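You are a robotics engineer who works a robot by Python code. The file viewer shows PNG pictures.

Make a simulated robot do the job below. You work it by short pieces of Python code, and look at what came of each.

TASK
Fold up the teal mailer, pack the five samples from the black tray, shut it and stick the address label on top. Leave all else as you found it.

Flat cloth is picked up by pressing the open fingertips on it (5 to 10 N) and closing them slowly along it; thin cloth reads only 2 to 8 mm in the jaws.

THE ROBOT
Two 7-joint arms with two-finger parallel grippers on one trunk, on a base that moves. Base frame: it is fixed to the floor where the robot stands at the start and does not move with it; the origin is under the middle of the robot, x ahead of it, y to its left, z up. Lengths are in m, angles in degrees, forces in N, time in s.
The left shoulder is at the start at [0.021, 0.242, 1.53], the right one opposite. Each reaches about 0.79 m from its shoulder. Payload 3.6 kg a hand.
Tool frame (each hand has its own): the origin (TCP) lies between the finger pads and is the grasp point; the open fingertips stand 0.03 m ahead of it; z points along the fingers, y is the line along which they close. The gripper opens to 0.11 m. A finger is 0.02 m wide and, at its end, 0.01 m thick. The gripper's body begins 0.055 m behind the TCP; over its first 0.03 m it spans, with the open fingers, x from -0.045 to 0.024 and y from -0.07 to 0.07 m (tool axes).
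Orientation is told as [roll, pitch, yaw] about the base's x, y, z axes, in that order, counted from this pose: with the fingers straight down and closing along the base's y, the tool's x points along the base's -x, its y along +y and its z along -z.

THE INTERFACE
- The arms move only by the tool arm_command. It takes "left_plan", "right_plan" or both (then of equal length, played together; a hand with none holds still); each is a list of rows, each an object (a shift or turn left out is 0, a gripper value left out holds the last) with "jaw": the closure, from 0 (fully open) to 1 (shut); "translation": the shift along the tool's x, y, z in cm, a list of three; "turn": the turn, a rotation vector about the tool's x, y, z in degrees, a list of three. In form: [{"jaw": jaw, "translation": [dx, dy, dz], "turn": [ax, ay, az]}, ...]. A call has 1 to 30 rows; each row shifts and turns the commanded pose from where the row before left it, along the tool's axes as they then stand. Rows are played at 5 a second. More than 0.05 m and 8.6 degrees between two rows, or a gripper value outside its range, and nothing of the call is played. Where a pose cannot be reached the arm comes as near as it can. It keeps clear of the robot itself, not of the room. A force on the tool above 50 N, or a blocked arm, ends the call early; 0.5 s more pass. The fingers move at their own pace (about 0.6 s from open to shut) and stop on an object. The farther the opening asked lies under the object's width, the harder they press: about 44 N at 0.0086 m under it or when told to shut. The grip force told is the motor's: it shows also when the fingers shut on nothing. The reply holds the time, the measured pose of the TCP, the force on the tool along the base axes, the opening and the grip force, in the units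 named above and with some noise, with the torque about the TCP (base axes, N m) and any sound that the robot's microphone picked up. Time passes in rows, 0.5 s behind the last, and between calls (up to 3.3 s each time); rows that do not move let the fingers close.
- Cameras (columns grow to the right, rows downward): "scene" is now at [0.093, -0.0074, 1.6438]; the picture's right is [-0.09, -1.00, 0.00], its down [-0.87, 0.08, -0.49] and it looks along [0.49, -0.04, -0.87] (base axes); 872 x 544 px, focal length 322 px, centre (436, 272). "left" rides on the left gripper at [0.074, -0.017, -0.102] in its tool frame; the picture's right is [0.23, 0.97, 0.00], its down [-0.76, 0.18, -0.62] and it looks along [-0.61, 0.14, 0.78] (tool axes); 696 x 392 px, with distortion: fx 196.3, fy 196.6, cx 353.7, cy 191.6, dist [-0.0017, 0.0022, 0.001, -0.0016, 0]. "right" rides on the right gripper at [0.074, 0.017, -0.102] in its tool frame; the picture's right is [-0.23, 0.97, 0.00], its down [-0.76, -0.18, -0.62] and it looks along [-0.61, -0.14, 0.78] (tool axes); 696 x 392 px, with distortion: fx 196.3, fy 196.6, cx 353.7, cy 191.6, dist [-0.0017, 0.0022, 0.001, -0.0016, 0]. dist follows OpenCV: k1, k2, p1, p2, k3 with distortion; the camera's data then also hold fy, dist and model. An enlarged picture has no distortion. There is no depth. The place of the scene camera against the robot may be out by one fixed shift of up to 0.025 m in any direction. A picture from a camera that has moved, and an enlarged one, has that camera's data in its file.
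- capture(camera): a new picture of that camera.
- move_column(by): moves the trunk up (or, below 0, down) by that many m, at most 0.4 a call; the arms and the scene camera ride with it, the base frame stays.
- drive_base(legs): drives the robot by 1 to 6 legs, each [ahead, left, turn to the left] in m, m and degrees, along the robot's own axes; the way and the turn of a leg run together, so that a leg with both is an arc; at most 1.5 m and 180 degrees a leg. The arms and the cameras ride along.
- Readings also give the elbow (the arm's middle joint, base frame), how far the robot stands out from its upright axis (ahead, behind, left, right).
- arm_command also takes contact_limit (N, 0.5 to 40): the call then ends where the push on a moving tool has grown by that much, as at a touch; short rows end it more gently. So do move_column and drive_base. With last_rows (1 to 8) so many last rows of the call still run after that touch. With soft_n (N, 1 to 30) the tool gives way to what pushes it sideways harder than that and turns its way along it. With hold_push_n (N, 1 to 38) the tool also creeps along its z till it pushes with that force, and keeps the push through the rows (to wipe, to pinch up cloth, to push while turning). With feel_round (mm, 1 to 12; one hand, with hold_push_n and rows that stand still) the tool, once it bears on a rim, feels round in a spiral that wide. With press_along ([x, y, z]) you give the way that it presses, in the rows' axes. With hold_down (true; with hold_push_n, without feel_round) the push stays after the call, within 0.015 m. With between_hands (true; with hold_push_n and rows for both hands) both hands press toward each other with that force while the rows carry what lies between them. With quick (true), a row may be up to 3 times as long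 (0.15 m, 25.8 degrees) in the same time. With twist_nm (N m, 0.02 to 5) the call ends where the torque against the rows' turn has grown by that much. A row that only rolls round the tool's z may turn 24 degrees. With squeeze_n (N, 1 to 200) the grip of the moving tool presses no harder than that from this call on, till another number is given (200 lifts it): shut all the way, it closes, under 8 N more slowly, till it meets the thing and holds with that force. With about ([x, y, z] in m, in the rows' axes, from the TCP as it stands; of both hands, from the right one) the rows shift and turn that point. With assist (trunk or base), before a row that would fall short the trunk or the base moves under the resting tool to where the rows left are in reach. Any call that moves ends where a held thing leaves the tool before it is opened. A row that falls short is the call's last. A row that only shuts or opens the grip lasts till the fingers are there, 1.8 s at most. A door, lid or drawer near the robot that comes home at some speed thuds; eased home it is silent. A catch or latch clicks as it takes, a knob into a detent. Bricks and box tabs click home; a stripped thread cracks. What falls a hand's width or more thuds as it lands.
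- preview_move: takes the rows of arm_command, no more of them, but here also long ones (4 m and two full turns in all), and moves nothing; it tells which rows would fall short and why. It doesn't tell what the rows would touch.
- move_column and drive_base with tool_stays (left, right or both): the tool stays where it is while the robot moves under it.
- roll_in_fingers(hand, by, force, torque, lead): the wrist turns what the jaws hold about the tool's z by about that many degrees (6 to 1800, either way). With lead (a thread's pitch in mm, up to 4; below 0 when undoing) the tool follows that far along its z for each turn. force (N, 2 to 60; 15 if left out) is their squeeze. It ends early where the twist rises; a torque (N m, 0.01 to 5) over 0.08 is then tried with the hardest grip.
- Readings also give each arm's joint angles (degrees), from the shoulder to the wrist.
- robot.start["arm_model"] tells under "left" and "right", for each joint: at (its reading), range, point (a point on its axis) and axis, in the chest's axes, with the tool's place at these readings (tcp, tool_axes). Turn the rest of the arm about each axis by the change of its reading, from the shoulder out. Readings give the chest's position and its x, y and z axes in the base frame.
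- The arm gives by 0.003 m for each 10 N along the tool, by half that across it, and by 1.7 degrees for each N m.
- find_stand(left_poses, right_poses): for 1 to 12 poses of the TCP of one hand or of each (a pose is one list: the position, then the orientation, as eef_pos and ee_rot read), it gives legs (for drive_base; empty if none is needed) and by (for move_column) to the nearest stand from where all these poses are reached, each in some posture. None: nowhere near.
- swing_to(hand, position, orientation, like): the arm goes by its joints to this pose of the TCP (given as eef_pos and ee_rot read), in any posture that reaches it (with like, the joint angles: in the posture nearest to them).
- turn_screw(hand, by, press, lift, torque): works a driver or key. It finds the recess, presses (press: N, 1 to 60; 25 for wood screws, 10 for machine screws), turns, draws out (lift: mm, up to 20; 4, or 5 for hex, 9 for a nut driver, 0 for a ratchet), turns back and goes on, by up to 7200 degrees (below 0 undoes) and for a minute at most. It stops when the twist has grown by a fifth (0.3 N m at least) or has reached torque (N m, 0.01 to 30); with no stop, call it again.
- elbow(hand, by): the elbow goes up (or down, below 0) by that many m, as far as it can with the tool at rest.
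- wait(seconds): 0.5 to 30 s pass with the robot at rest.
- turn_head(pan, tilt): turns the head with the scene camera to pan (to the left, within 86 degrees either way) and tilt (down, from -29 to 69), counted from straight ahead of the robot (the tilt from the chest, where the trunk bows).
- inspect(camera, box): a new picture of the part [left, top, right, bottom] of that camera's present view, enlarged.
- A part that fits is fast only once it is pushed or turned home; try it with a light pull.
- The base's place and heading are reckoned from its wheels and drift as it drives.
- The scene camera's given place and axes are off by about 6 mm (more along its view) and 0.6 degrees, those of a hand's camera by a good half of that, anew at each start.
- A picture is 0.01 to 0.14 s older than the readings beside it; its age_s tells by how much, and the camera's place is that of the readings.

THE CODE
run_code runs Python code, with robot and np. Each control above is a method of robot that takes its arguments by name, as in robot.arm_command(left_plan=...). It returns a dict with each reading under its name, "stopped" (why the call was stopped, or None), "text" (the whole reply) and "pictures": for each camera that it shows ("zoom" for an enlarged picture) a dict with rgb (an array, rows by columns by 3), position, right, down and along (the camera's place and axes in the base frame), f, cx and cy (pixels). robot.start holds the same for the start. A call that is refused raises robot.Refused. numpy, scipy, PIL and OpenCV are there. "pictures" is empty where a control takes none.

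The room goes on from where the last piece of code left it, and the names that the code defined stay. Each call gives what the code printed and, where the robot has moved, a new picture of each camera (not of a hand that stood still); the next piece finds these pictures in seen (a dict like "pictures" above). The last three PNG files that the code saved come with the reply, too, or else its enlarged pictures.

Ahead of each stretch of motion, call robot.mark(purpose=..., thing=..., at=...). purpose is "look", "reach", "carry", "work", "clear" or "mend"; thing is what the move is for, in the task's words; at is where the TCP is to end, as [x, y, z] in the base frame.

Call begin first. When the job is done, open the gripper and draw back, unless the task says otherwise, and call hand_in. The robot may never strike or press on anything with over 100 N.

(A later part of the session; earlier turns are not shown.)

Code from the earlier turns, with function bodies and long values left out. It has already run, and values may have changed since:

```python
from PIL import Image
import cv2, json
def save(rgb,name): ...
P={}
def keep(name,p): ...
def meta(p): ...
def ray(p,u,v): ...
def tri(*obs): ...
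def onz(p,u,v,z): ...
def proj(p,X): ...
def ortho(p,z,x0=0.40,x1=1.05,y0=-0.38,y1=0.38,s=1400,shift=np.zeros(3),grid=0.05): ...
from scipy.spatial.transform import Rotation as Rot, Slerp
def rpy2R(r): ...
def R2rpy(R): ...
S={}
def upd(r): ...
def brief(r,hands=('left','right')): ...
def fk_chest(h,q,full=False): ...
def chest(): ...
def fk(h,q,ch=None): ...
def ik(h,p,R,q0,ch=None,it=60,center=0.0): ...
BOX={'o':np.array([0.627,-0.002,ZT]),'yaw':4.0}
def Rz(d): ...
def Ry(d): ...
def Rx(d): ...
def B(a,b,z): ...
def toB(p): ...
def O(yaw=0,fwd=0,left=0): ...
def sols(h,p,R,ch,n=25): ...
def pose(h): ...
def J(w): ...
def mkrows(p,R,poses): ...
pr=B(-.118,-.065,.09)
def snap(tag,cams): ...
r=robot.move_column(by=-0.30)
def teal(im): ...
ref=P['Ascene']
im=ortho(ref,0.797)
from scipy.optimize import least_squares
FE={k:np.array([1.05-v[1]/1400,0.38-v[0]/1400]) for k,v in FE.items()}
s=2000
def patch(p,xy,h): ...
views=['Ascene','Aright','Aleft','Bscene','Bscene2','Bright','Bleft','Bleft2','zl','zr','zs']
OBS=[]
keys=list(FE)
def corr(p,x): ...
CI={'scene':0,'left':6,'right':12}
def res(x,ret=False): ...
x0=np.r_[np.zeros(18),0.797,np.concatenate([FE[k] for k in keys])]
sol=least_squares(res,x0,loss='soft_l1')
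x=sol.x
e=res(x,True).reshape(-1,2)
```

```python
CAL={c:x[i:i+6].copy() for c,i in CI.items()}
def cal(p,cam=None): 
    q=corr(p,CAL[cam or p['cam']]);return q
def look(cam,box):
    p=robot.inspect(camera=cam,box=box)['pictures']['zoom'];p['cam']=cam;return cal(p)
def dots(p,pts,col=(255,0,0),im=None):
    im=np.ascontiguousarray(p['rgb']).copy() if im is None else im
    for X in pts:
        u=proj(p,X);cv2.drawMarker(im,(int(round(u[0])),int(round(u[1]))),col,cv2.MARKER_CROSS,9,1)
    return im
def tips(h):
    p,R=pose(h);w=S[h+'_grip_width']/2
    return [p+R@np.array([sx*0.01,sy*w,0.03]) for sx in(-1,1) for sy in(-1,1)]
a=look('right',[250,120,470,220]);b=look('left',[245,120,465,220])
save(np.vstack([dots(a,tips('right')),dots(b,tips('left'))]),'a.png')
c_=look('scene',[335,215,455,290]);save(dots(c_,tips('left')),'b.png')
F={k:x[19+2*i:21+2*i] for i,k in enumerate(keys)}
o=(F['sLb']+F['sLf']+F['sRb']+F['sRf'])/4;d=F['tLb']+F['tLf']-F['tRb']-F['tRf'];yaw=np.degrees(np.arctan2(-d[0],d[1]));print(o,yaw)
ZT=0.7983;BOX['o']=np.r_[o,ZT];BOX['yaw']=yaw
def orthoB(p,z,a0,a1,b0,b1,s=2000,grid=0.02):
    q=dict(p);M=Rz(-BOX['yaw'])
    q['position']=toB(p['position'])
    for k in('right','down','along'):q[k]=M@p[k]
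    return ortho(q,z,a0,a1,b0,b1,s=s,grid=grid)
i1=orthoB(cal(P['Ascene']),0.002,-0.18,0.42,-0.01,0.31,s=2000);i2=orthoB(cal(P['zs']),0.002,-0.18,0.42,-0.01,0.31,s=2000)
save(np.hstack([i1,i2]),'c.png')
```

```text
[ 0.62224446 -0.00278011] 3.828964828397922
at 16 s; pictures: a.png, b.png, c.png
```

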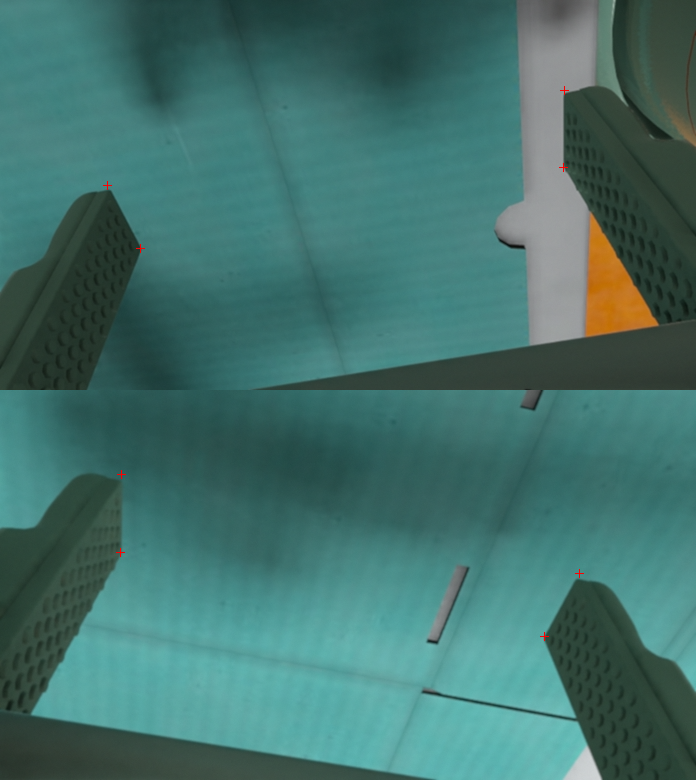

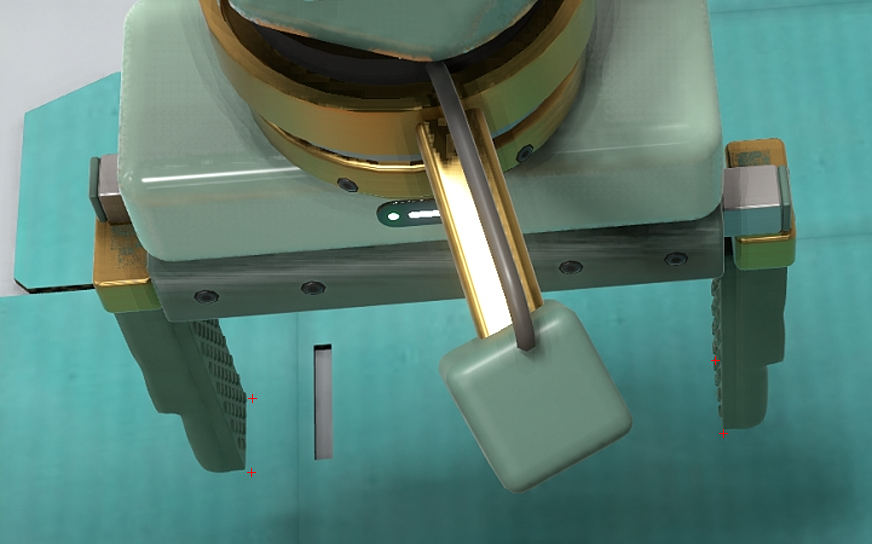

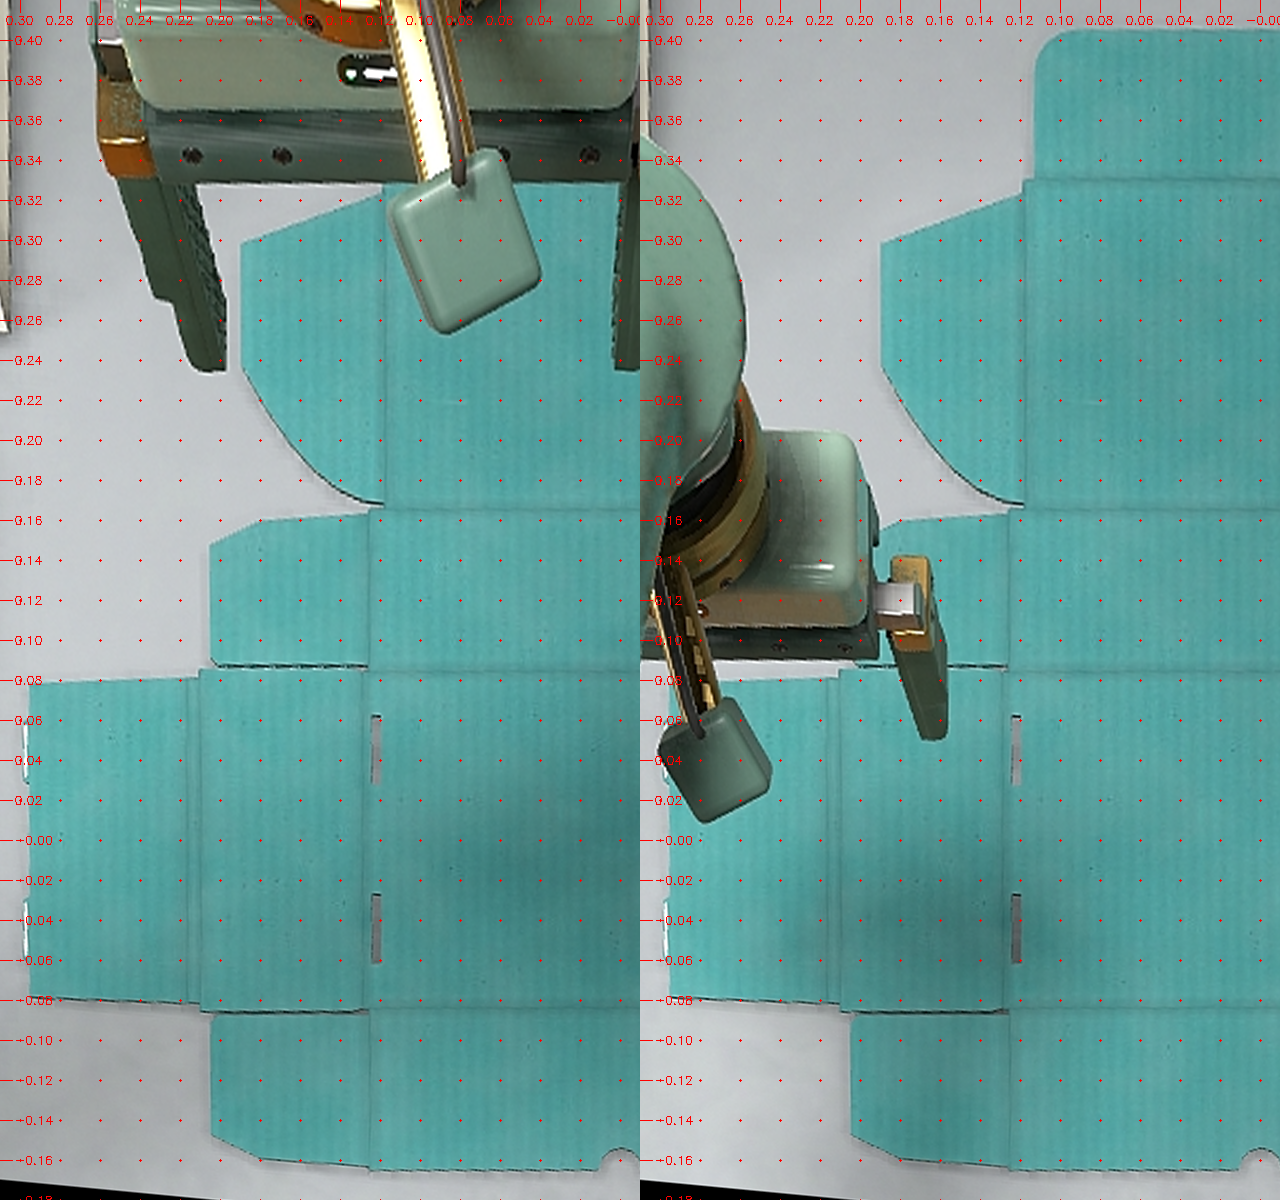

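```python
def seg(p0,R0_,p1,R1,n,ease=True):
    sl=Slerp([0,1],Rot.from_matrix([R0_,R1]));out=[]
    for i in range(1,n+1):
        t=i/n
        if ease and n>2: t=0.5*t+0.5*(3*t*t-2*t**3)
        out.append([p0+(p1-p0)*t,sl(t).as_matrix(),None])
    return out
def route(h,wps,v=0.03,w=7.0,n=None,start=None,rnd=0.02):
    "waypoints (p,R[,jaw]) -> evenly paced poses with rounded corners; a jaw value applies on the way to its waypoint"
    p,R=start or pose(h);ps=[p];Rs=[R];js=[None]
    for q in wps: ps.append(np.array(q[0],float));Rs.append(q[1]);js.append(q[2] if len(q)>2 else None)
    L=[max(np.linalg.norm(ps[i+1]-ps[i])/v,np.degrees(Rot.from_matrix(Rs[i].T@Rs[i+1]).magnitude())/w,1e-6) for i in range(len(ps)-1)]
    cum=np.r_[0,np.cumsum(L)];T=cum[-1];sl=Slerp(cum,Rot.from_matrix(Rs));ps=np.array(ps)
    N=n or max(1,int(np.ceil(T*1.2)));out=[]
    at=lambda t:np.array([np.interp(t,cum,ps[:,k]) for k in range(3)])
    for i in range(1,N+1):
        t=i/N
        if N>3: t=0.6*t+0.4*(3*t*t-2*t**3)
        t=min(T,t*T);d=min(rnd/v,t,T-t)
        pp=np.mean([at(t+d*k) for k in np.linspace(-1,1,9)],0)
        k=min(len(L),max(1,int(np.searchsorted(cum,t-1e-9))));j=None
        for jj in js[:k+1]: j=jj if jj is not None else j
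        out.append([pp,sl(t).as_matrix(),j])
    return out
def plans(left,right):
    n=max(len(left or []),len(right or []));kw={}
    for h,ps in(('left',left),('right',right)):
        if ps: kw[h+'_plan']=mkrows(*pose(h),list(ps)+[ps[-1]]*(n-len(ps)))
    return kw
def prev(left=None,right=None):
    r=robot.preview_move(**plans(left,right));print('preview:',r['text']);return r
def run(left=None,right=None,quiet=False,**kw):
    pl=plans(left,right);n=len(next(iter(pl.values())));k=int(np.ceil(n/30));m=int(np.ceil(n/k))
    for i in range(0,n,m):
        r=robot.arm_command(**{a:b[i:i+m] for a,b in pl.items()},**kw);upd(r)
        if r['stopped']: break
    if not quiet or r['stopped']: brief(r,[h for h,ps in(('left',left),('right',right)) if ps])
    return r
def still(h,n,jaw=None,**kw):
    rows=[{} if jaw is None else {'jaw':jaw} for _ in range(n)]
    r=robot.arm_command(**{h+'_plan':rows},**kw);brief(r,[h]);return r
def mark(p,t,at): robot.mark(purpose=p,thing=t,at=[round(float(x),4) for x in at])
def tcp(E,R,off): return np.array(E)-R@np.array(off)
def where(h,off=(0,0,0.03)):
    p,R=pose(h);return toB(p+R@np.array(off)).round(4)
Rr=O(90,3);OFF=(0,0.055,0.03)
L=route('left',[(B(0,.075,.03+.006),O(),J(0.06))],v=0.015)
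Rt=route('right',[(tcp(B(-.171,-.065,.006),Rr,OFF),Rr)],v=0.015)
prev(L,Rt)
mark('reach','teal mailer base and front wall',L[-1][0])
run(L,Rt)
mark('work','teal mailer base (hold down)',B(0,.075,.032))
still('left',8,hold_push_n=20,hold_down=True);print(where('left'),where('right',OFF))
```

```text
preview: every row is in reach
t 17.8 stopped None
left [0.6171 0.0728 0.8356] [0.2 0.  3.8] F [-1.0, 0.6, -1.4] M [0.02, -0.01, -0.03] w 0.0598 gf 0.0 
   q [74.3, 17.4, -97.1, 93.8, 95.1, -93.9, 108.4] el [0.5292, 0.3368, 1.0939]
right [ 0.5069 -0.0759  0.8368] [-3.3  0.2 93.8] F [0.8, 0.7, 0.0] M [-0.03, 0.0, 0.0] w 0.1098 gf 0.1 
   q [72.8, 31.8, -107.1, 125.6, 81.3, -96.2, 40.1] el [0.5416, -0.3508, 1.0964]
  >> left joints allow a turn about the tool's z of: [280.0, -60.0]
  >> right joints allow a turn about the tool's z of: [130.0, -220.0]
t 19.6 stopped None
left [0.6172 0.0723 0.8328] [ 0.1 -0.2  3.8] F [-0.4, 3.9, 18.5] M [-0.05, 0.07, 0.01] w 0.0598 gf 0.0 
   q [73.8, 17.3, -97.0, 93.4, 94.4, -93.4, 107.8] el [0.5234, 0.3355, 1.0935]
  >> left joints allow a turn about the tool's z of: [280.0, -60.0]
[0.0001 0.0753 0.0045] [-0.1726 -0.0646  0.0056]
at 20 s; pictures: scene, right, left
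```

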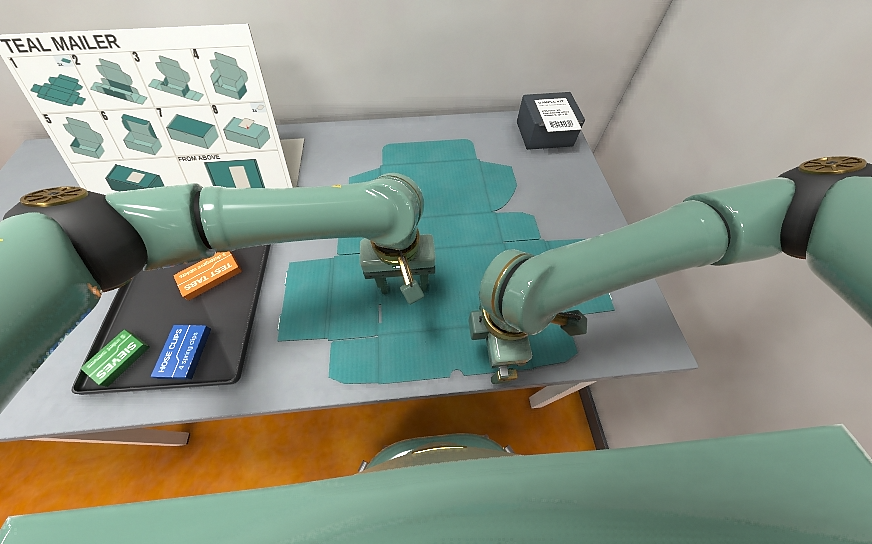

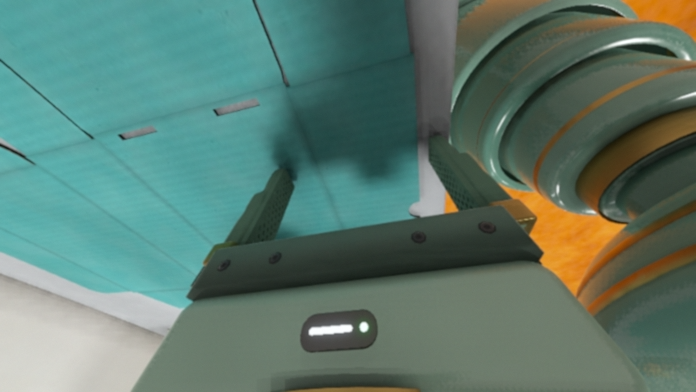

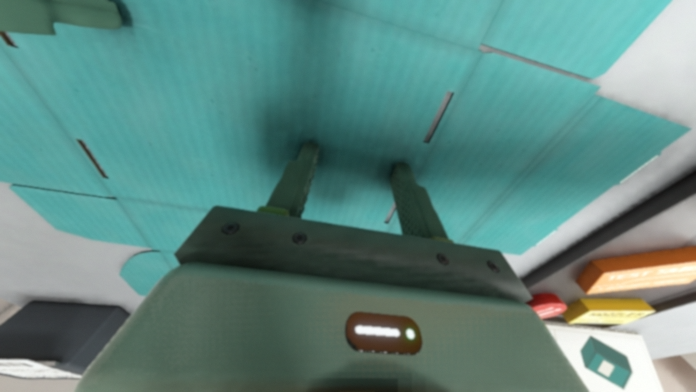

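```python
mark('reach','front wall edge',tcp(B(-.165,-.065,.002),Rr,OFF))
p,R=pose('right')
r=run(right=seg(p,R,p+Rz(BOX['yaw'])@np.array([0.003,0,-0.006]),Rr,6,False),contact_limit=2.5);print(where('right',OFF))
a=look('right',[380,90,500,200]);save(dots(a,tips('right')),'a.png')
```

```text
t 21.2 stopped stopped in row 5 (right hand): the force on the tool changed by as much as was asked; the commanded pose now lies on the row's line, as far along as the tool got
right [ 0.5084 -0.0752  0.8334] [-2.8 -0.3 93.6] F [0.0, 0.6, 0.7] M [-0.01, 0.01, 0.01] w 0.1098 gf 0.1 
   q [72.4, 32.1, -106.7, 124.9, 81.0, -95.1, 38.7] el [0.5402, -0.3541, 1.0904]
  >> right joints allow a turn about the tool's z of: [130.0, -210.0]
  >> stopped in row 5 (right hand): the force on the tool changed by as much as was asked; the commanded pose now lies on the row's line, as far along as the tool got
[-0.1719 -0.0643  0.0024]
at 21 s; pictures: scene, a.png
```

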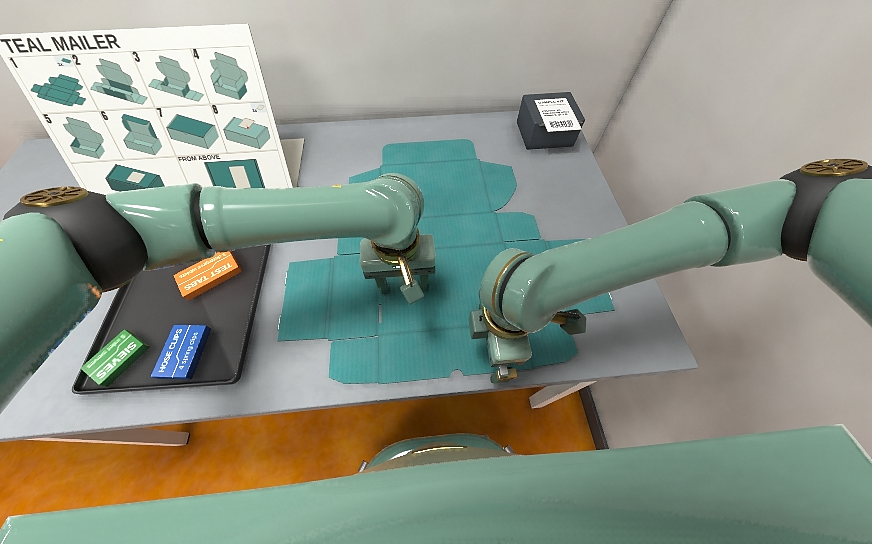

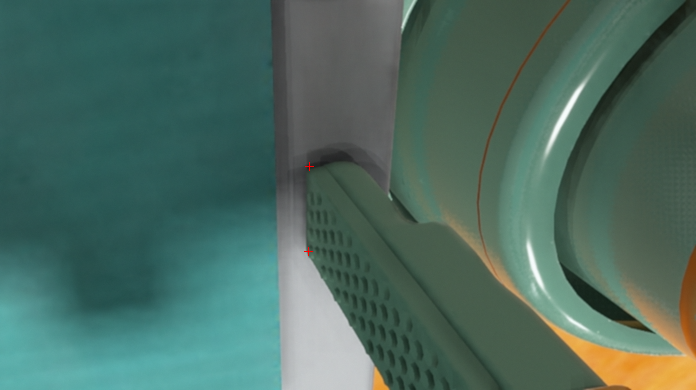

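```python
ZT=0.8003;BOX['o'][2]=ZT
def bv(a,b,z): return Rz(BOX['yaw'])@np.array([a,b,z],float)
mark('work','front wall',tcp(B(-.160,-.065,.028),Rr,OFF))
p,R=pose('right')
r=run(right=seg(p,R,p+bv(0.0055,0,0),R,3,False),quiet=True)
p,R=pose('right');pa=[float(v) for v in R.T@bv(1,0,0)]
still('right',4,hold_push_n=5,press_along=pa);print(where('right',OFF),S['left_force'])
a=look('right',[380,90,500,200]);save(dots(a,tips('right')),'a.png')
```

```text
t 23.2 stopped None
right [ 0.513  -0.0753  0.8336] [-2.5 -0.3 93.8] F [-5.0, 0.0, -0.5] M [0.03, 0.14, 0.01] w 0.1098 gf 0.3 
   q [72.6, 32.2, -106.2, 123.7, 81.8, -94.3, 36.8] el [0.5402, -0.3542, 1.0939]
  >> right joints allow a turn about the tool's z of: [130.0, -210.0]
[-0.1675 -0.0649  0.0009] [-0.1, 4.8, 19.8]
at 23 s; pictures: scene, right, a.png
```

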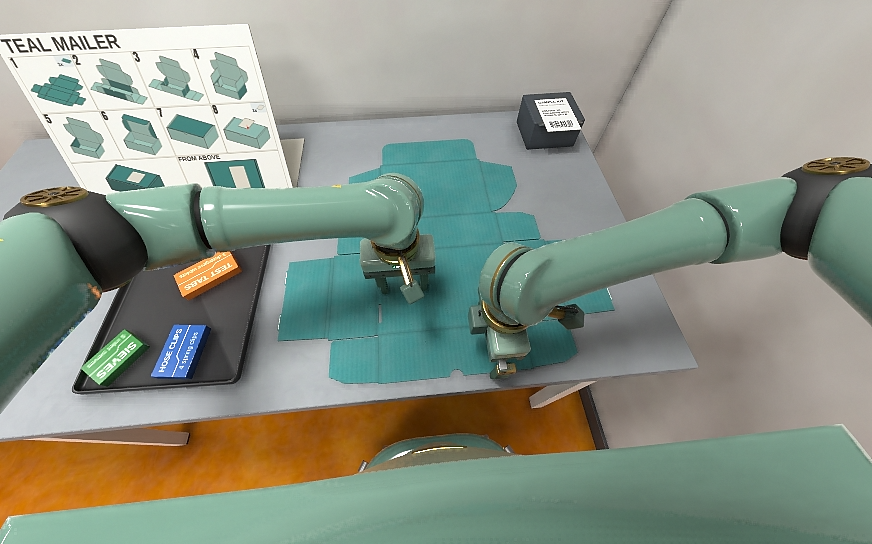

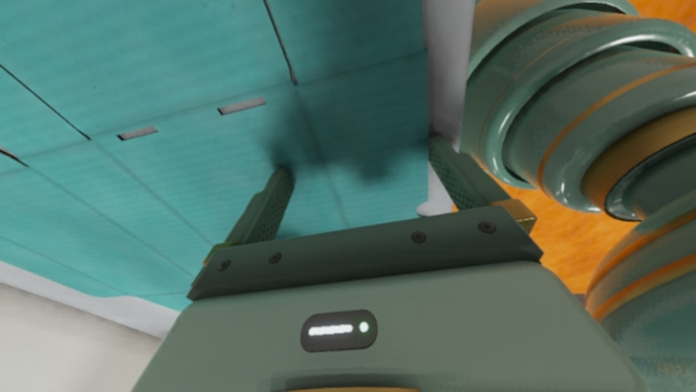

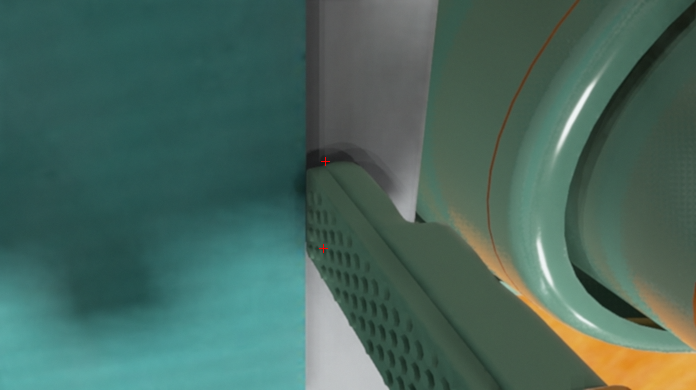

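```python
def look(cam,box):
    r=robot.inspect(camera=cam,box=box);upd(r);p=r['pictures']['zoom'];p['cam']=cam;return cal(p)
r=robot.inspect(camera='right',box=[380,90,500,200]);print(r.keys());upd(r);print(where('right',OFF))
p,R=pose('right');H=0.081
arc=[[p+bv(H*(1-np.cos(t)),0,H*np.sin(t)),R,None] for t in np.radians([1.5,4,7.5,11.5,16,20.5,25,30])]
r=run(right=arc,hold_push_n=4,press_along=pa);print(where('right',OFF),S['left_force'])
a=look('scene',[310,290,600,400]);save(a['rgb'],'a.png')
```

```text
dict_keys(['stopped', 'text', '3.53 times; it has an f, cx and cy of its own', 'pictures'])
[-0.1675 -0.0649  0.0009]
t 25.3 stopped None
right [ 0.5331 -0.0731  0.874 ] [-3.  -0.3 93.8] F [-0.9, -0.3, 0.7] M [-0.01, -0.01, -0.02] w 0.1098 gf 0.1 
   q [78.7, 32.8, -103.8, 125.8, 89.7, -96.7, 37.1] el [0.5538, -0.3559, 1.1222]
  >> right joints allow a turn about the tool's z of: [130.0, -210.0]
[-0.147  -0.064   0.0409] [-0.7, 3.4, 20.3]
at 25 s; pictures: scene, right, a.png
```

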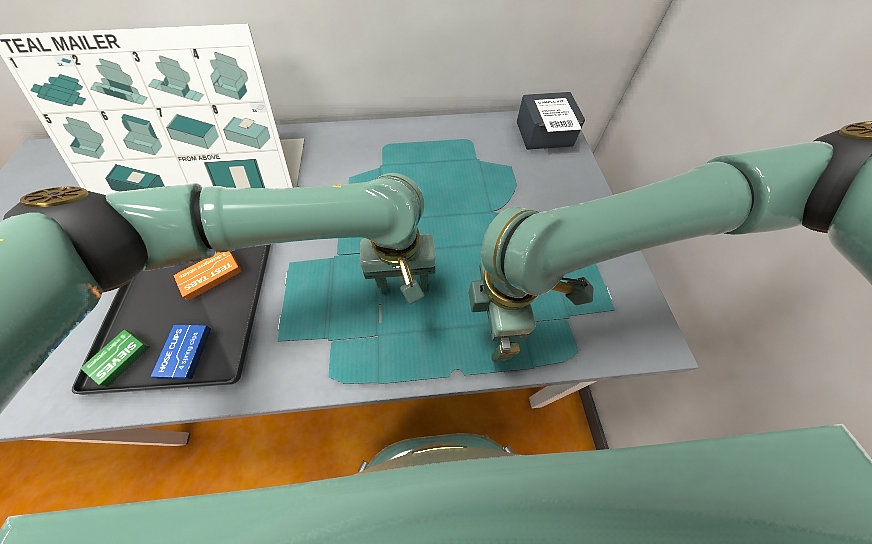

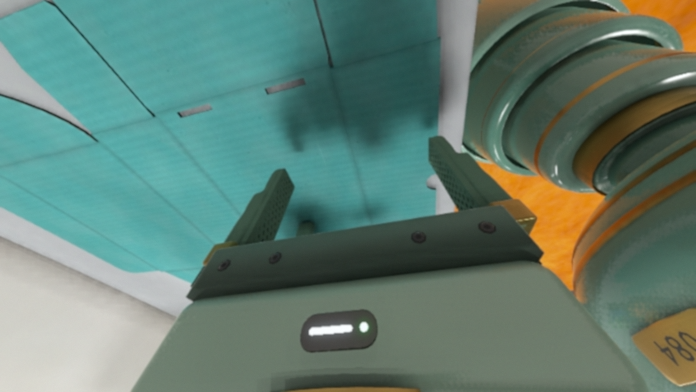

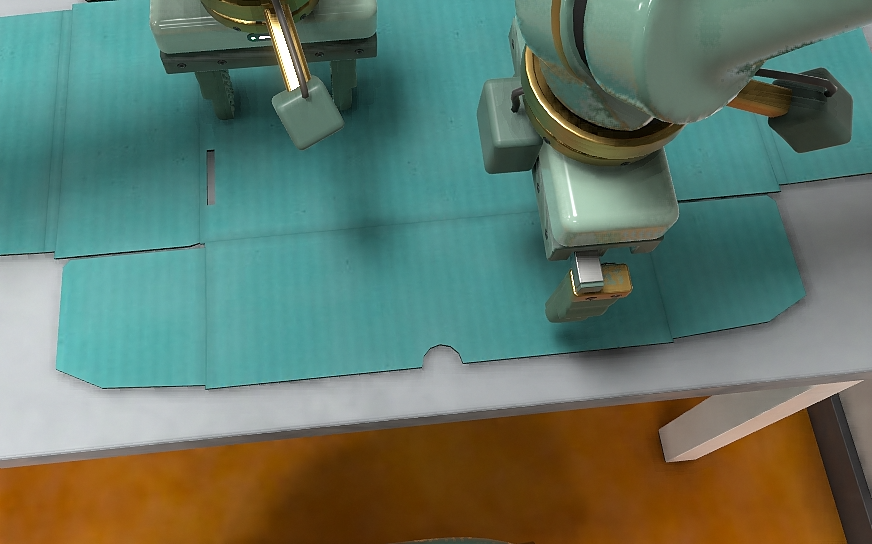

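```python
import os,glob
fs=sorted(glob.glob('*.png'));print([f for f in fs if f[0].isdigit()][-22:])
for f in [f for f in fs if f[0].isdigit()][-16:]:
    im=Image.open(f);print(f,im.size,{k:str(v)[:260] for k,v in im.info.items()})
print(r['text'])
```

```text
[]
time: 25.3
left_eef_pos: [0.6173, 0.0722, 0.8327]
left_ee_rot: [0.1, -0.2, 3.8]
left_force: [-0.7, 3.4, 20.3]
left_still pressing with: 20
left_moment: [-0.06, 0.04, 0.01]
left_grip_width: 0.0598
left_finger_force: 0.0
left_joint angles: [73.8, 17.3, -97.0, 93.3, 94.4, -93.4, 107.8]
left_elbow: [0.5234, 0.3355, 1.0935]
right_eef_pos: [0.5331, -0.0731, 0.874]
right_ee_rot: [-3.0, -0.3, 93.8]
right_force: [-0.9, -0.3, 0.7]
right_moment: [-0.01, -0.01, -0.02]
right_grip_width: 0.1098
right_finger_force: 0.1
right_joint angles: [78.7, 32.8, -103.8, 125.8, 89.7, -96.7, 37.1]
right_elbow: [0.5538, -0.3559, 1.1222]
right joints allow a turn about the tool's z of: [130.0, -210.0]
trunk travel left (down, up): [-0.331, 0.432]
robot x, y, heading: [0.2013, 0.0079, 3.9]
stands out: [0.473, 0.31, 0.368, 0.453]
chest position: [0.245, 0.0112, 1.2198]
chest axes: [[0.9905, 0.0661, -0.1203], [-0.0667, 0.9978, -0.0003], [0.12, 0.0083, 0.9927]]
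head pan, tilt: [-5.2, 60.6]
at 25 s; pictures: none, as the robot has not moved
```

```python
CT={}
for h in('left','right'):
    p0=robot.start['pictures'][h];R_=rpy2R(robot.start[h+'_ee_rot']);print(h,R_.T@(p0['position']-np.array(robot.start[h+'_eef_pos'])))
    for k in P:
        if P[k].get('cam')==h and 'hand' in P[k]:
            pp,RR=P[k]['hand'];print('  ',k,(RR.T@(P[k]['position']-pp)).round(4))
for i in range(3):
    rr=robot.capture(camera='right');q=rr['pictures']['right'];pp,RR=pose('right');print(list(rr.keys()),(RR.T@(q['position']-pp)).round(4))
a=look('scene',[270,230,620,400]);b=look('right',[100,0,470,230])
save(orthoB(a,0.0022,-0.19,0.1,-0.31,0.31,s=2000),'a.png');save(orthoB(b,0.0022,-0.19,0.0,-0.18,0.03,s=4000,grid=0.01),'b.png')
```

```text
left [ 0.07432274 -0.0181     -0.10162987]
   Aleft [ 0.0737 -0.0215 -0.1006]
   Alefttray [ 0.0737 -0.0215 -0.1006]
   Bleft [ 0.0731 -0.019  -0.1011]
   Bleft2 [ 0.0731 -0.019  -0.1011]
right [ 0.07376952  0.01734898 -0.10303044]
   Aright [ 0.0741  0.0174 -0.1011]
   Bright [ 0.072   0.0174 -0.102 ]
['stopped', 'text', 'taken', 'pictures'] [ 0.0727  0.0178 -0.102 ]
['stopped', 'text', 'taken', 'pictures'] [ 0.0727  0.0178 -0.102 ]
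['stopped', 'text', 'taken', 'pictures'] [ 0.0727  0.0178 -0.102 ]
at 25 s; pictures: a.png, b.png
```

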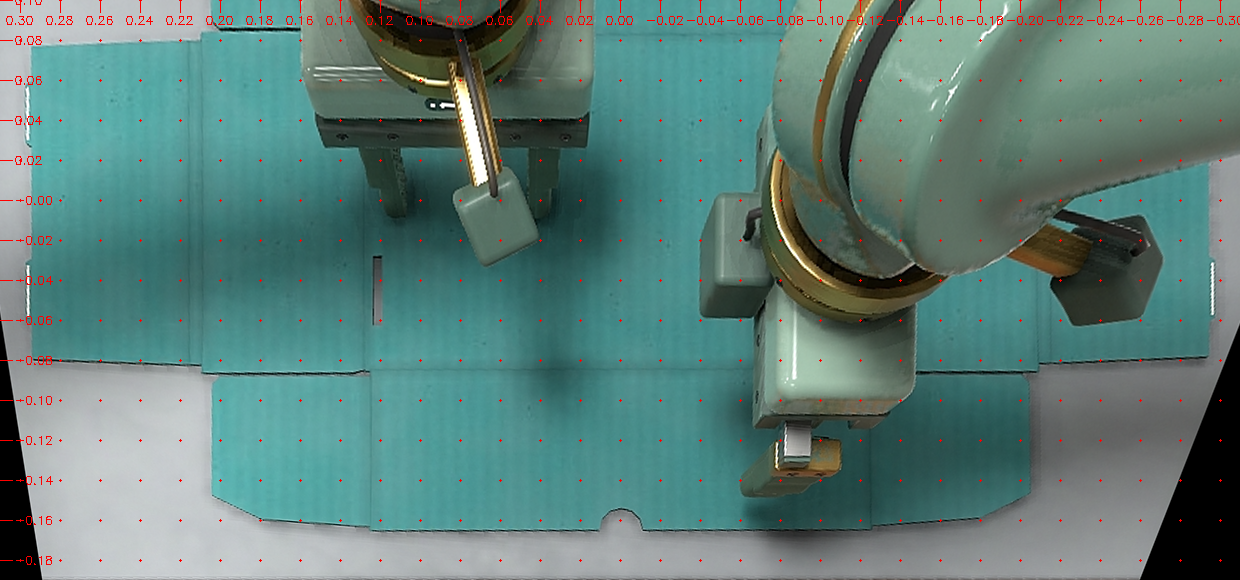

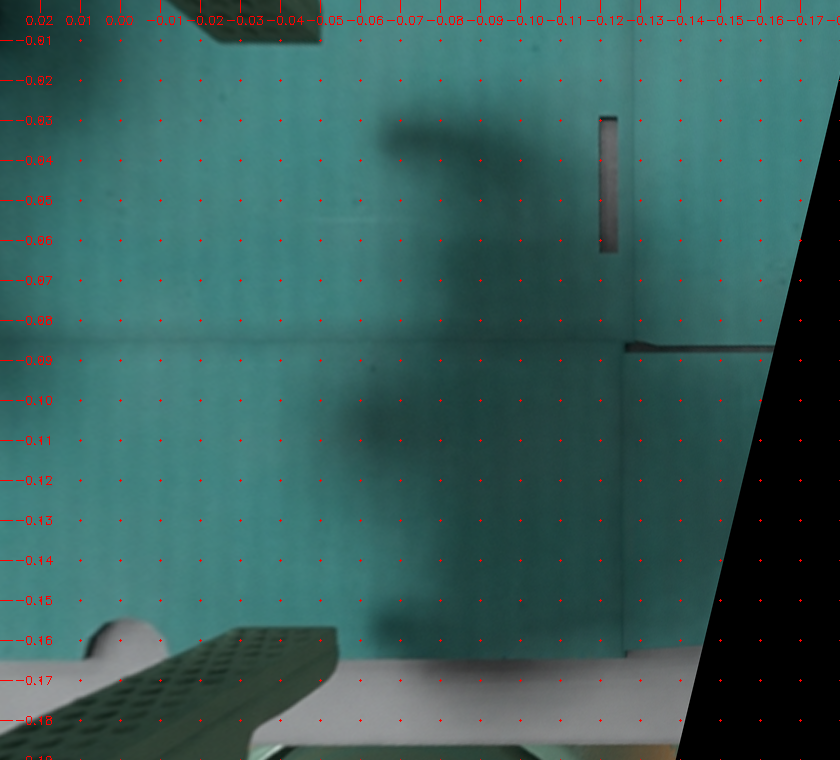

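```python
mark('mend','front wall',tcp(B(-.165,-.065,.012),Rr,OFF))
run(right=route('right',[(tcp(B(-.169,-.065,.02),Rr,OFF),Rr),(tcp(B(-.169,-.065,.003),Rr,OFF),Rr)],v=0.012,rnd=0.005),quiet=True);print(where('right',OFF))
p,R=pose('right')
run(right=seg(p,R,p+bv(0,0,-0.005),R,5,False),contact_limit=2.5,quiet=True);print(where('right',OFF))
p,R=pose('right');pa=[float(v) for v in R.T@bv(1,0,0)]
zs_=[0,0,0,0,0,0,0.0005,0.0012,0.002,0.003,0.0045,0.0065,0.009,0.012]
arc=[[p+bv(H-np.sqrt(H*H-z*z),0,z),R,None] for z in zs_]
r=run(right=arc,hold_push_n=7,press_along=pa,hold_down=True);print(where('right',OFF),S['left_force'])
a=look('right',[380,90,500,200]);save(dots(a,tips('right')),'a.png')
a=look('scene',[310,290,600,400]);save(a['rgb'],'b.png')
```

```text
[-0.1703 -0.0664  0.0045]
t 28.9 stopped stopped in row 5 (right hand): the force on the tool changed by as much as was asked; the commanded pose now lies on the row's line, as far along as the tool got
right [ 0.5104 -0.0745  0.8348] [-2.9  0.2 93.6] F [-0.2, -0.3, -0.8] M [-0.01, -0.02, 0.0] w 0.1098 gf 0.0 
   q [72.9, 31.8, -107.0, 124.5, 81.6, -95.2, 38.7] el [0.5444, -0.3561, 1.0955]
  >> right joints allow a turn about the tool's z of: [130.0, -210.0]
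  >> stopped in row 5 (right hand): the force on the tool changed by as much as was asked; the commanded pose now lies on the row's line, as far along as the tool got
[-0.1698 -0.064   0.0018]
t 32.1 stopped None
right [ 0.5179 -0.0761  0.8458] [-2.6  0.3 94. ] F [-5.0, -2.8, -1.7] M [-0.12, 0.09, 0.16] w 0.1098 gf 0.4 
   q [74.7, 32.0, -106.3, 124.6, 84.5, -95.7, 37.7] el [0.543, -0.3545, 1.1014]
  >> right joints allow a turn about the tool's z of: [130.0, -210.0]
[-0.1626 -0.0665  0.013 ] [1.4, 2.8, 19.6]
at 32 s; pictures: scene, right, a.png, b.png
```

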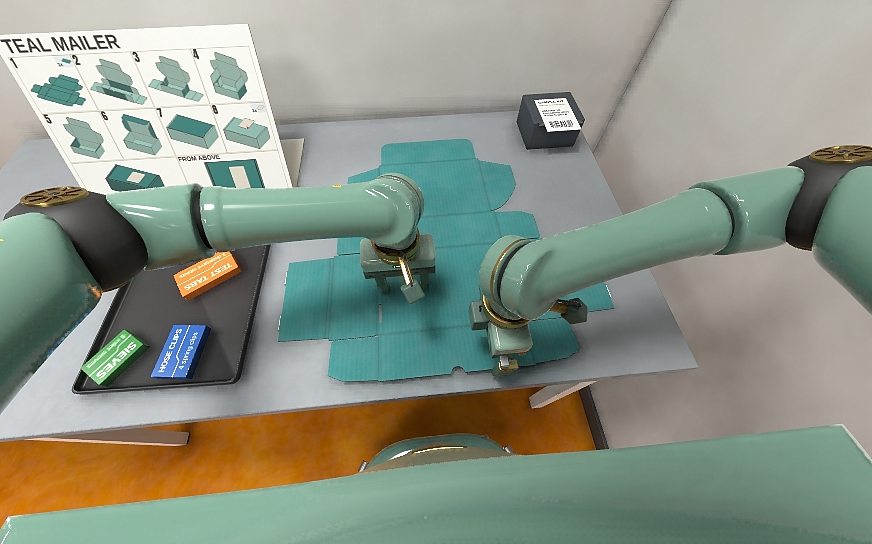

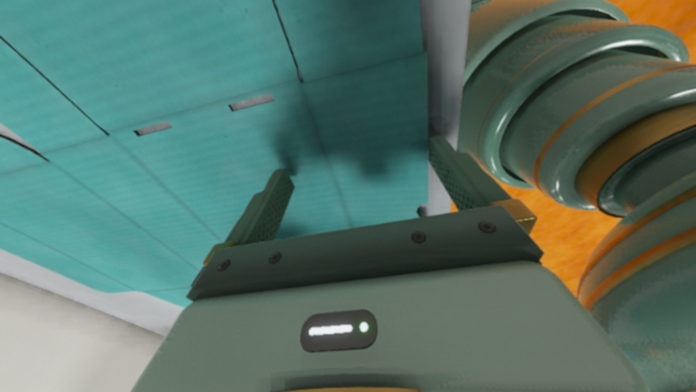

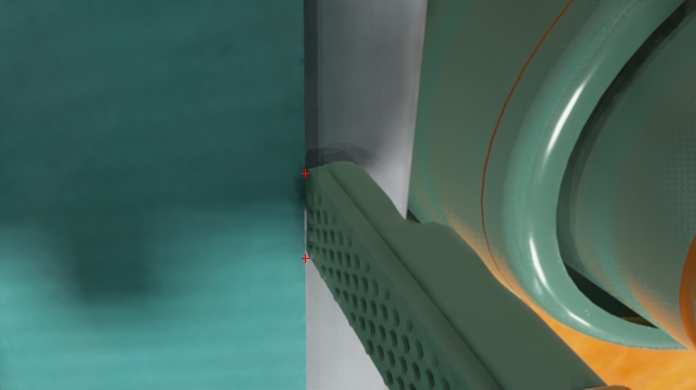

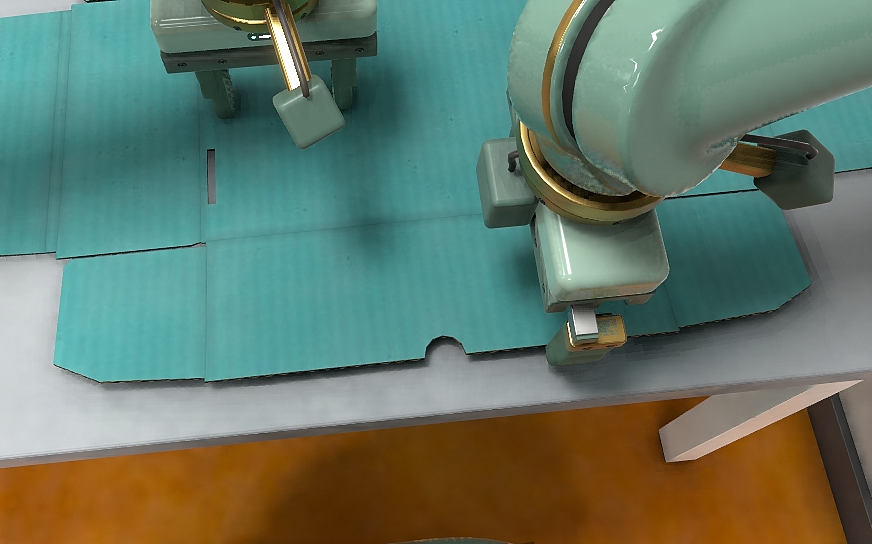

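```python
mark('work','front wall',tcp(B(-.135,-.065,.062),Rr,OFF))
p,R=pose('right');t0=np.arcsin(0.012/H)
arc=[[p+bv(H*(np.cos(t0)-np.cos(t)),0,H*(np.sin(t)-np.sin(t0))),R,None] for t in np.radians([10,13,17,22,27,32,37,42,46,50])]
r=run(right=arc,hold_push_n=5,press_along=pa,hold_down=True);print(where('right',OFF),S['left_force'])
a=look('right',[330,60,500,200]);save(dots(a,tips('right')),'a.png')
a=look('scene',[310,270,600,400]);save(a['rgb'],'b.png')
```

```text
t 34.6 stopped None
right [ 0.5582 -0.0733  0.8957] [-3.   0.2 93.7] F [-0.4, 0.2, 0.4] M [0.0, -0.01, 0.03] w 0.1098 gf 0.0 
   q [82.7, 32.8, -102.0, 123.3, 95.6, -97.2, 33.7] el [0.5596, -0.3563, 1.1391]
  >> right joints allow a turn about the tool's z of: [140.0, -200.0]
[-0.122  -0.0661  0.0626] [1.3, 2.5, 20.2]
at 35 s; pictures: scene, right, a.png, b.png
```

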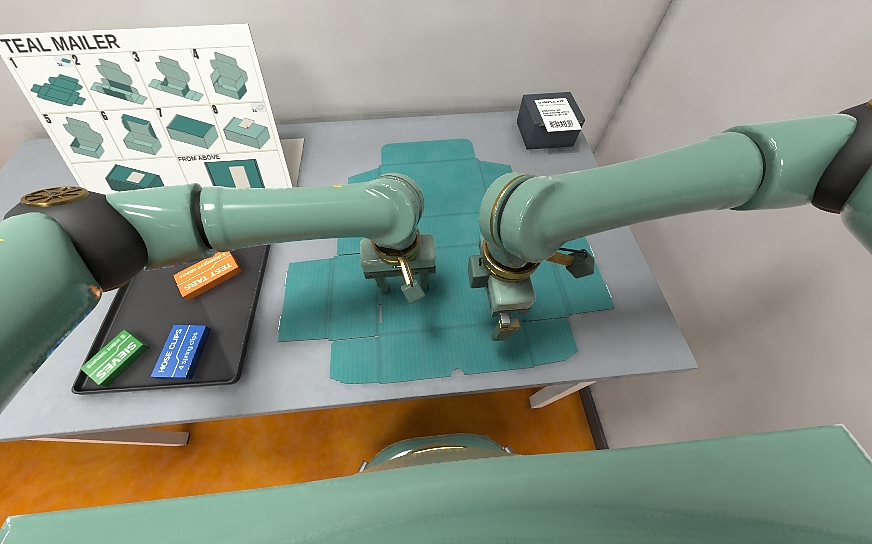

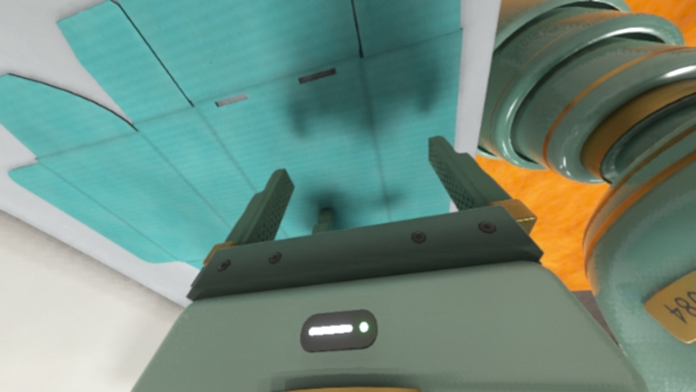

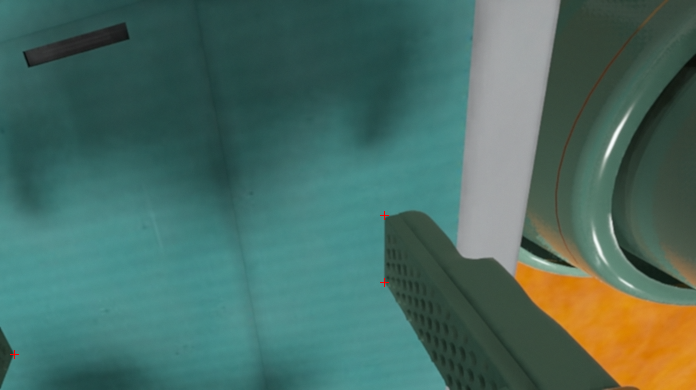

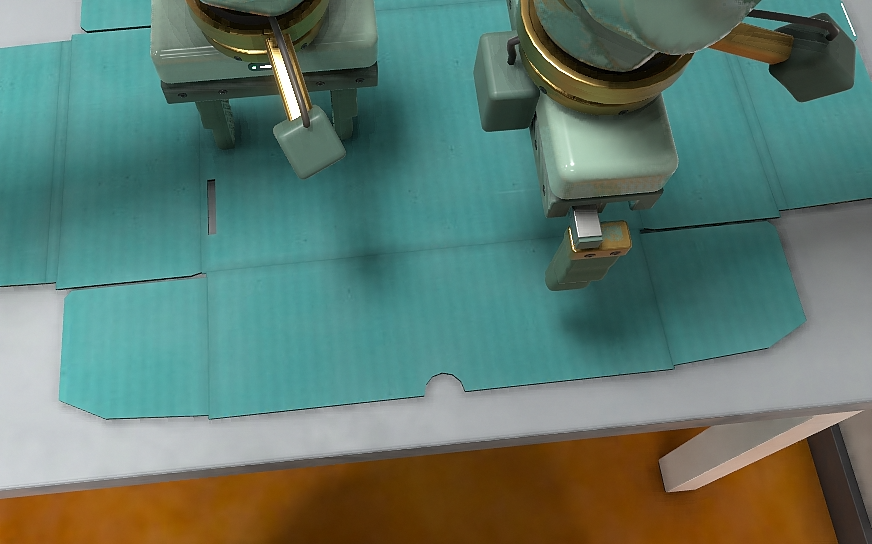

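```python
REFB={'o':BOX['o'].copy(),'yaw':BOX['yaw']}
FB={k:toB(np.r_[v,ZT])[:2] for k,v in F.items()};print({k:v.round(4) for k,v in FB.items()})
refc=cal(P['Ascene'])
TPL={k:cv2.GaussianBlur(teal(orthoB(refc,0.0,v[0]-0.022,v[0]+0.022,v[1]-0.022,v[1]+0.022,s=2000,grid=0)),(0,0),1.5) for k,v in FB.items()}
def locate(ps,names,apply=True,sr=0.015,th=0.8):
    A=[];Bq=[]
    for p in ps:
        for k in names:
            v=FB[k];h=0.022+sr
            I=cv2.GaussianBlur(teal(orthoB(p,0.0022,v[0]-h,v[0]+h,v[1]-h,v[1]+h,s=2000,grid=0)),(0,0),1.5)
            m=cv2.matchTemplate(I,TPL[k],cv2.TM_CCOEFF_NORMED);_,mx,_,(c_,r_)=cv2.minMaxLoc(m)
            if mx<(th if k[0]=='s' else 0.95) or min(c_,r_)<1 or max(c_,r_)>m.shape[0]-2: continue
            d=np.array([sr-r_/2000,sr-c_/2000]);print('  ',k,round(mx,2),(d*1000).round(1));A.append(v);Bq.append(v+d)
    A=np.array(A);Bq=np.array(Bq)
    if len(A)<2: print('too few');return
    a0=A-A.mean(0);b0=Bq-Bq.mean(0);th_=np.arctan2((a0[:,0]*b0[:,1]-a0[:,1]*b0[:,0]).sum(),(a0*b0).sum())
    t=Bq.mean(0)-Rz(np.degrees(th_))[:2,:2]@A.mean(0);print('shift mm',(t*1000).round(1),'turn',round(np.degrees(th_),2))
    if apply: BOX['o']=B(t[0],t[1],0);BOX['yaw']+=np.degrees(th_)
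a=look('scene',[270,230,620,400]);locate([a],['sLf','notch','tLb','tLf','tRf','eFL','eFR','jFL','jFR'])
def wallpath(th,rad,tilt,b,pre):
    t=np.radians(th);R=O(90,tilt)
    return [tcp(B(-0.084-(rad-pre)*np.cos(t),b,0.0008+(rad-pre)*np.sin(t)),R,OFF),R,None]
for b in(-0.035,-0.065):
  for tl in(10,15,20):
    ps=route('right',[wallpath(8,H,tl,b,0.005)[:2],wallpath(30,H,tl,b,0.005)[:2],wallpath(60,H,tl,b,0.005)[:2],wallpath(90,0.065,tl,b,0)[:2],wallpath(120,0.065,tl,b,0)[:2]]);print(b,tl,end=' ');prev(right=ps)
```

```text
{'sLb': array([0.0442, 0.1221]), 'sLf': array([-0.0446,  0.1219]), 'sRb': array([ 0.0449, -0.1217]), 'sRf': array([-0.0445, -0.1223]), 'notch': array([-0.1585, -0.0003]), 'tLb': array([0.0767, 0.2935]), 'tLf': array([-0.0769,  0.2951]), 'tRb': array([ 0.0765, -0.2942]), 'tRf': array([-0.0768, -0.2944]), 'eFL': array([-0.1517,  0.1974]), 'eFR': array([-0.1517, -0.1985]), 'eBL': array([0.1527, 0.1964]), 'dL': array([0.2969, 0.1876]), 'jFL': array([-0.0843,  0.2068]), 'jBL': array([0.0856, 0.2067]), 'jFR': array([-0.0842, -0.207 ]), 'cBL': array([0.167 , 0.1362])}
   notch 1.0 [ 1.  -1.5]
   tLb 1.0 [-2.5 -1. ]
   tLf 1.0 [-1.5 -2. ]
   tRf 1.0 [3.  0.5]
   eFL 1.0 [-0.5 -2. ]
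   eFR 1.0 [ 2. -1.]
   jFL 1.0 [-1. -2.]
   jFR 0.97 [2. 0.]
shift mm [ 0.6 -0.5] turn 0.43
-0.035 10 preview: every row is in reach
-0.035 15 preview: every row is in reach
-0.035 20 preview: every row is in reach
-0.065 10 preview: every row is in reach
-0.065 15 preview: every row is in reach
-0.065 20 preview: every row is in reach
at 35 s; pictures: scene, 093_zoom.png
```

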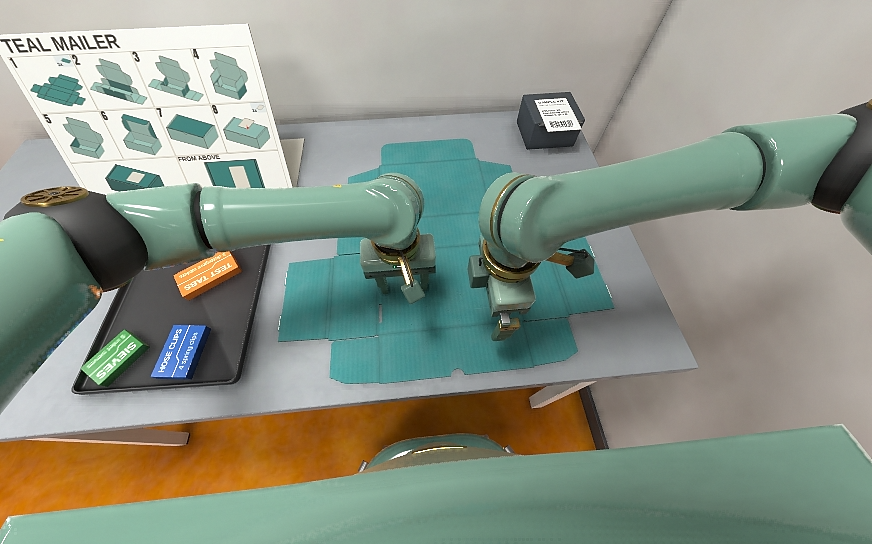

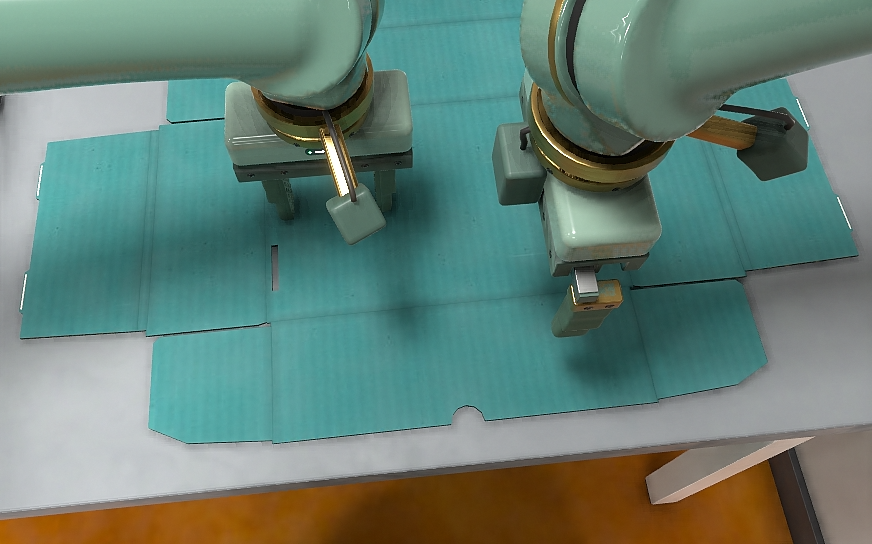

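```python
mark('work','teal mailer base (hold down)',B(0,.075,.032))
still('left',3,hold_push_n=29,hold_down=True)
Rr=O(90,3)
mark('mend','front wall',tcp(B(-.165,-.04,.001),Rr,OFF))
run(right=route('right',[(tcp(B(-.168,-.042,.025),Rr,OFF),Rr),(tcp(B(-.168,-.04,.003),Rr,OFF),Rr)],v=0.015,rnd=0.006),quiet=True);print(where('right',OFF))
p,R=pose('right')
run(right=seg(p,R,p+bv(0,0,-0.006),R,6,False),contact_limit=3,quiet=True);print(where('right',OFF))
p,R=pose('right')
run(right=seg(p,R,p+bv(0.0065,0,0),R,3,False)+[[p+bv(0.0065,0,0),R,None]]*2);print(where('right',OFF),S['left_force'])
a=look('right',[380,90,500,200]);save(dots(a,tips('right')),'a.png')
```

```text
t 35.7 stopped None
left [0.6182 0.0725 0.8326] [ 0.  -0.3  4. ] F [0.9, 3.3, 30.1] M [0.03, 0.11, 0.17] w 0.0604 gf 0.1 
   q [73.7, 17.2, -97.0, 93.2, 94.2, -93.3, 108.0] el [0.5237, 0.3339, 1.0903]
  >> left joints allow a turn about the tool's z of: [280.0, -60.0]
[-0.1663 -0.0396  0.0024]
t 39.1 stopped stopped in row 5 (right hand): the force on the tool changed by as much as was asked; the commanded pose now lies on the row's line, as far along as the tool got
right [ 0.5114 -0.0522  0.8332] [-3.2 -0.3 94.2] F [-0.9, 0.6, -0.3] M [0.04, -0.01, -0.03] w 0.1098 gf 0.1 
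   q [73.4, 27.5, -107.1, 122.1, 82.4, -95.0, 39.8] el [0.5488, -0.3281, 1.0917]
  >> right joints allow a turn about the tool's z of: [130.0, -210.0]
  >> stopped in row 5 (right hand): the force on the tool changed by as much as was asked; the commanded pose now lies on the row's line, as far along as the tool got
[-1.68e-01 -4.04e-02 -1.00e-04]
t 40.1 stopped None
right [ 0.5142 -0.051   0.8344] [-2.6 -0.2 94.3] F [-6.9, -2.2, -0.7] M [-0.07, 0.18, 0.03] w 0.1098 gf 0.1 
   q [73.6, 27.5, -106.7, 121.1, 83.3, -94.5, 38.4] el [0.551, -0.3304, 1.0951]
  >> right joints allow a turn about the tool's z of: [130.0, -210.0]
[-0.1655 -0.0395  0.0016] [1.9, 3.3, 29.0]
at 40 s; pictures: scene, right, a.png
```

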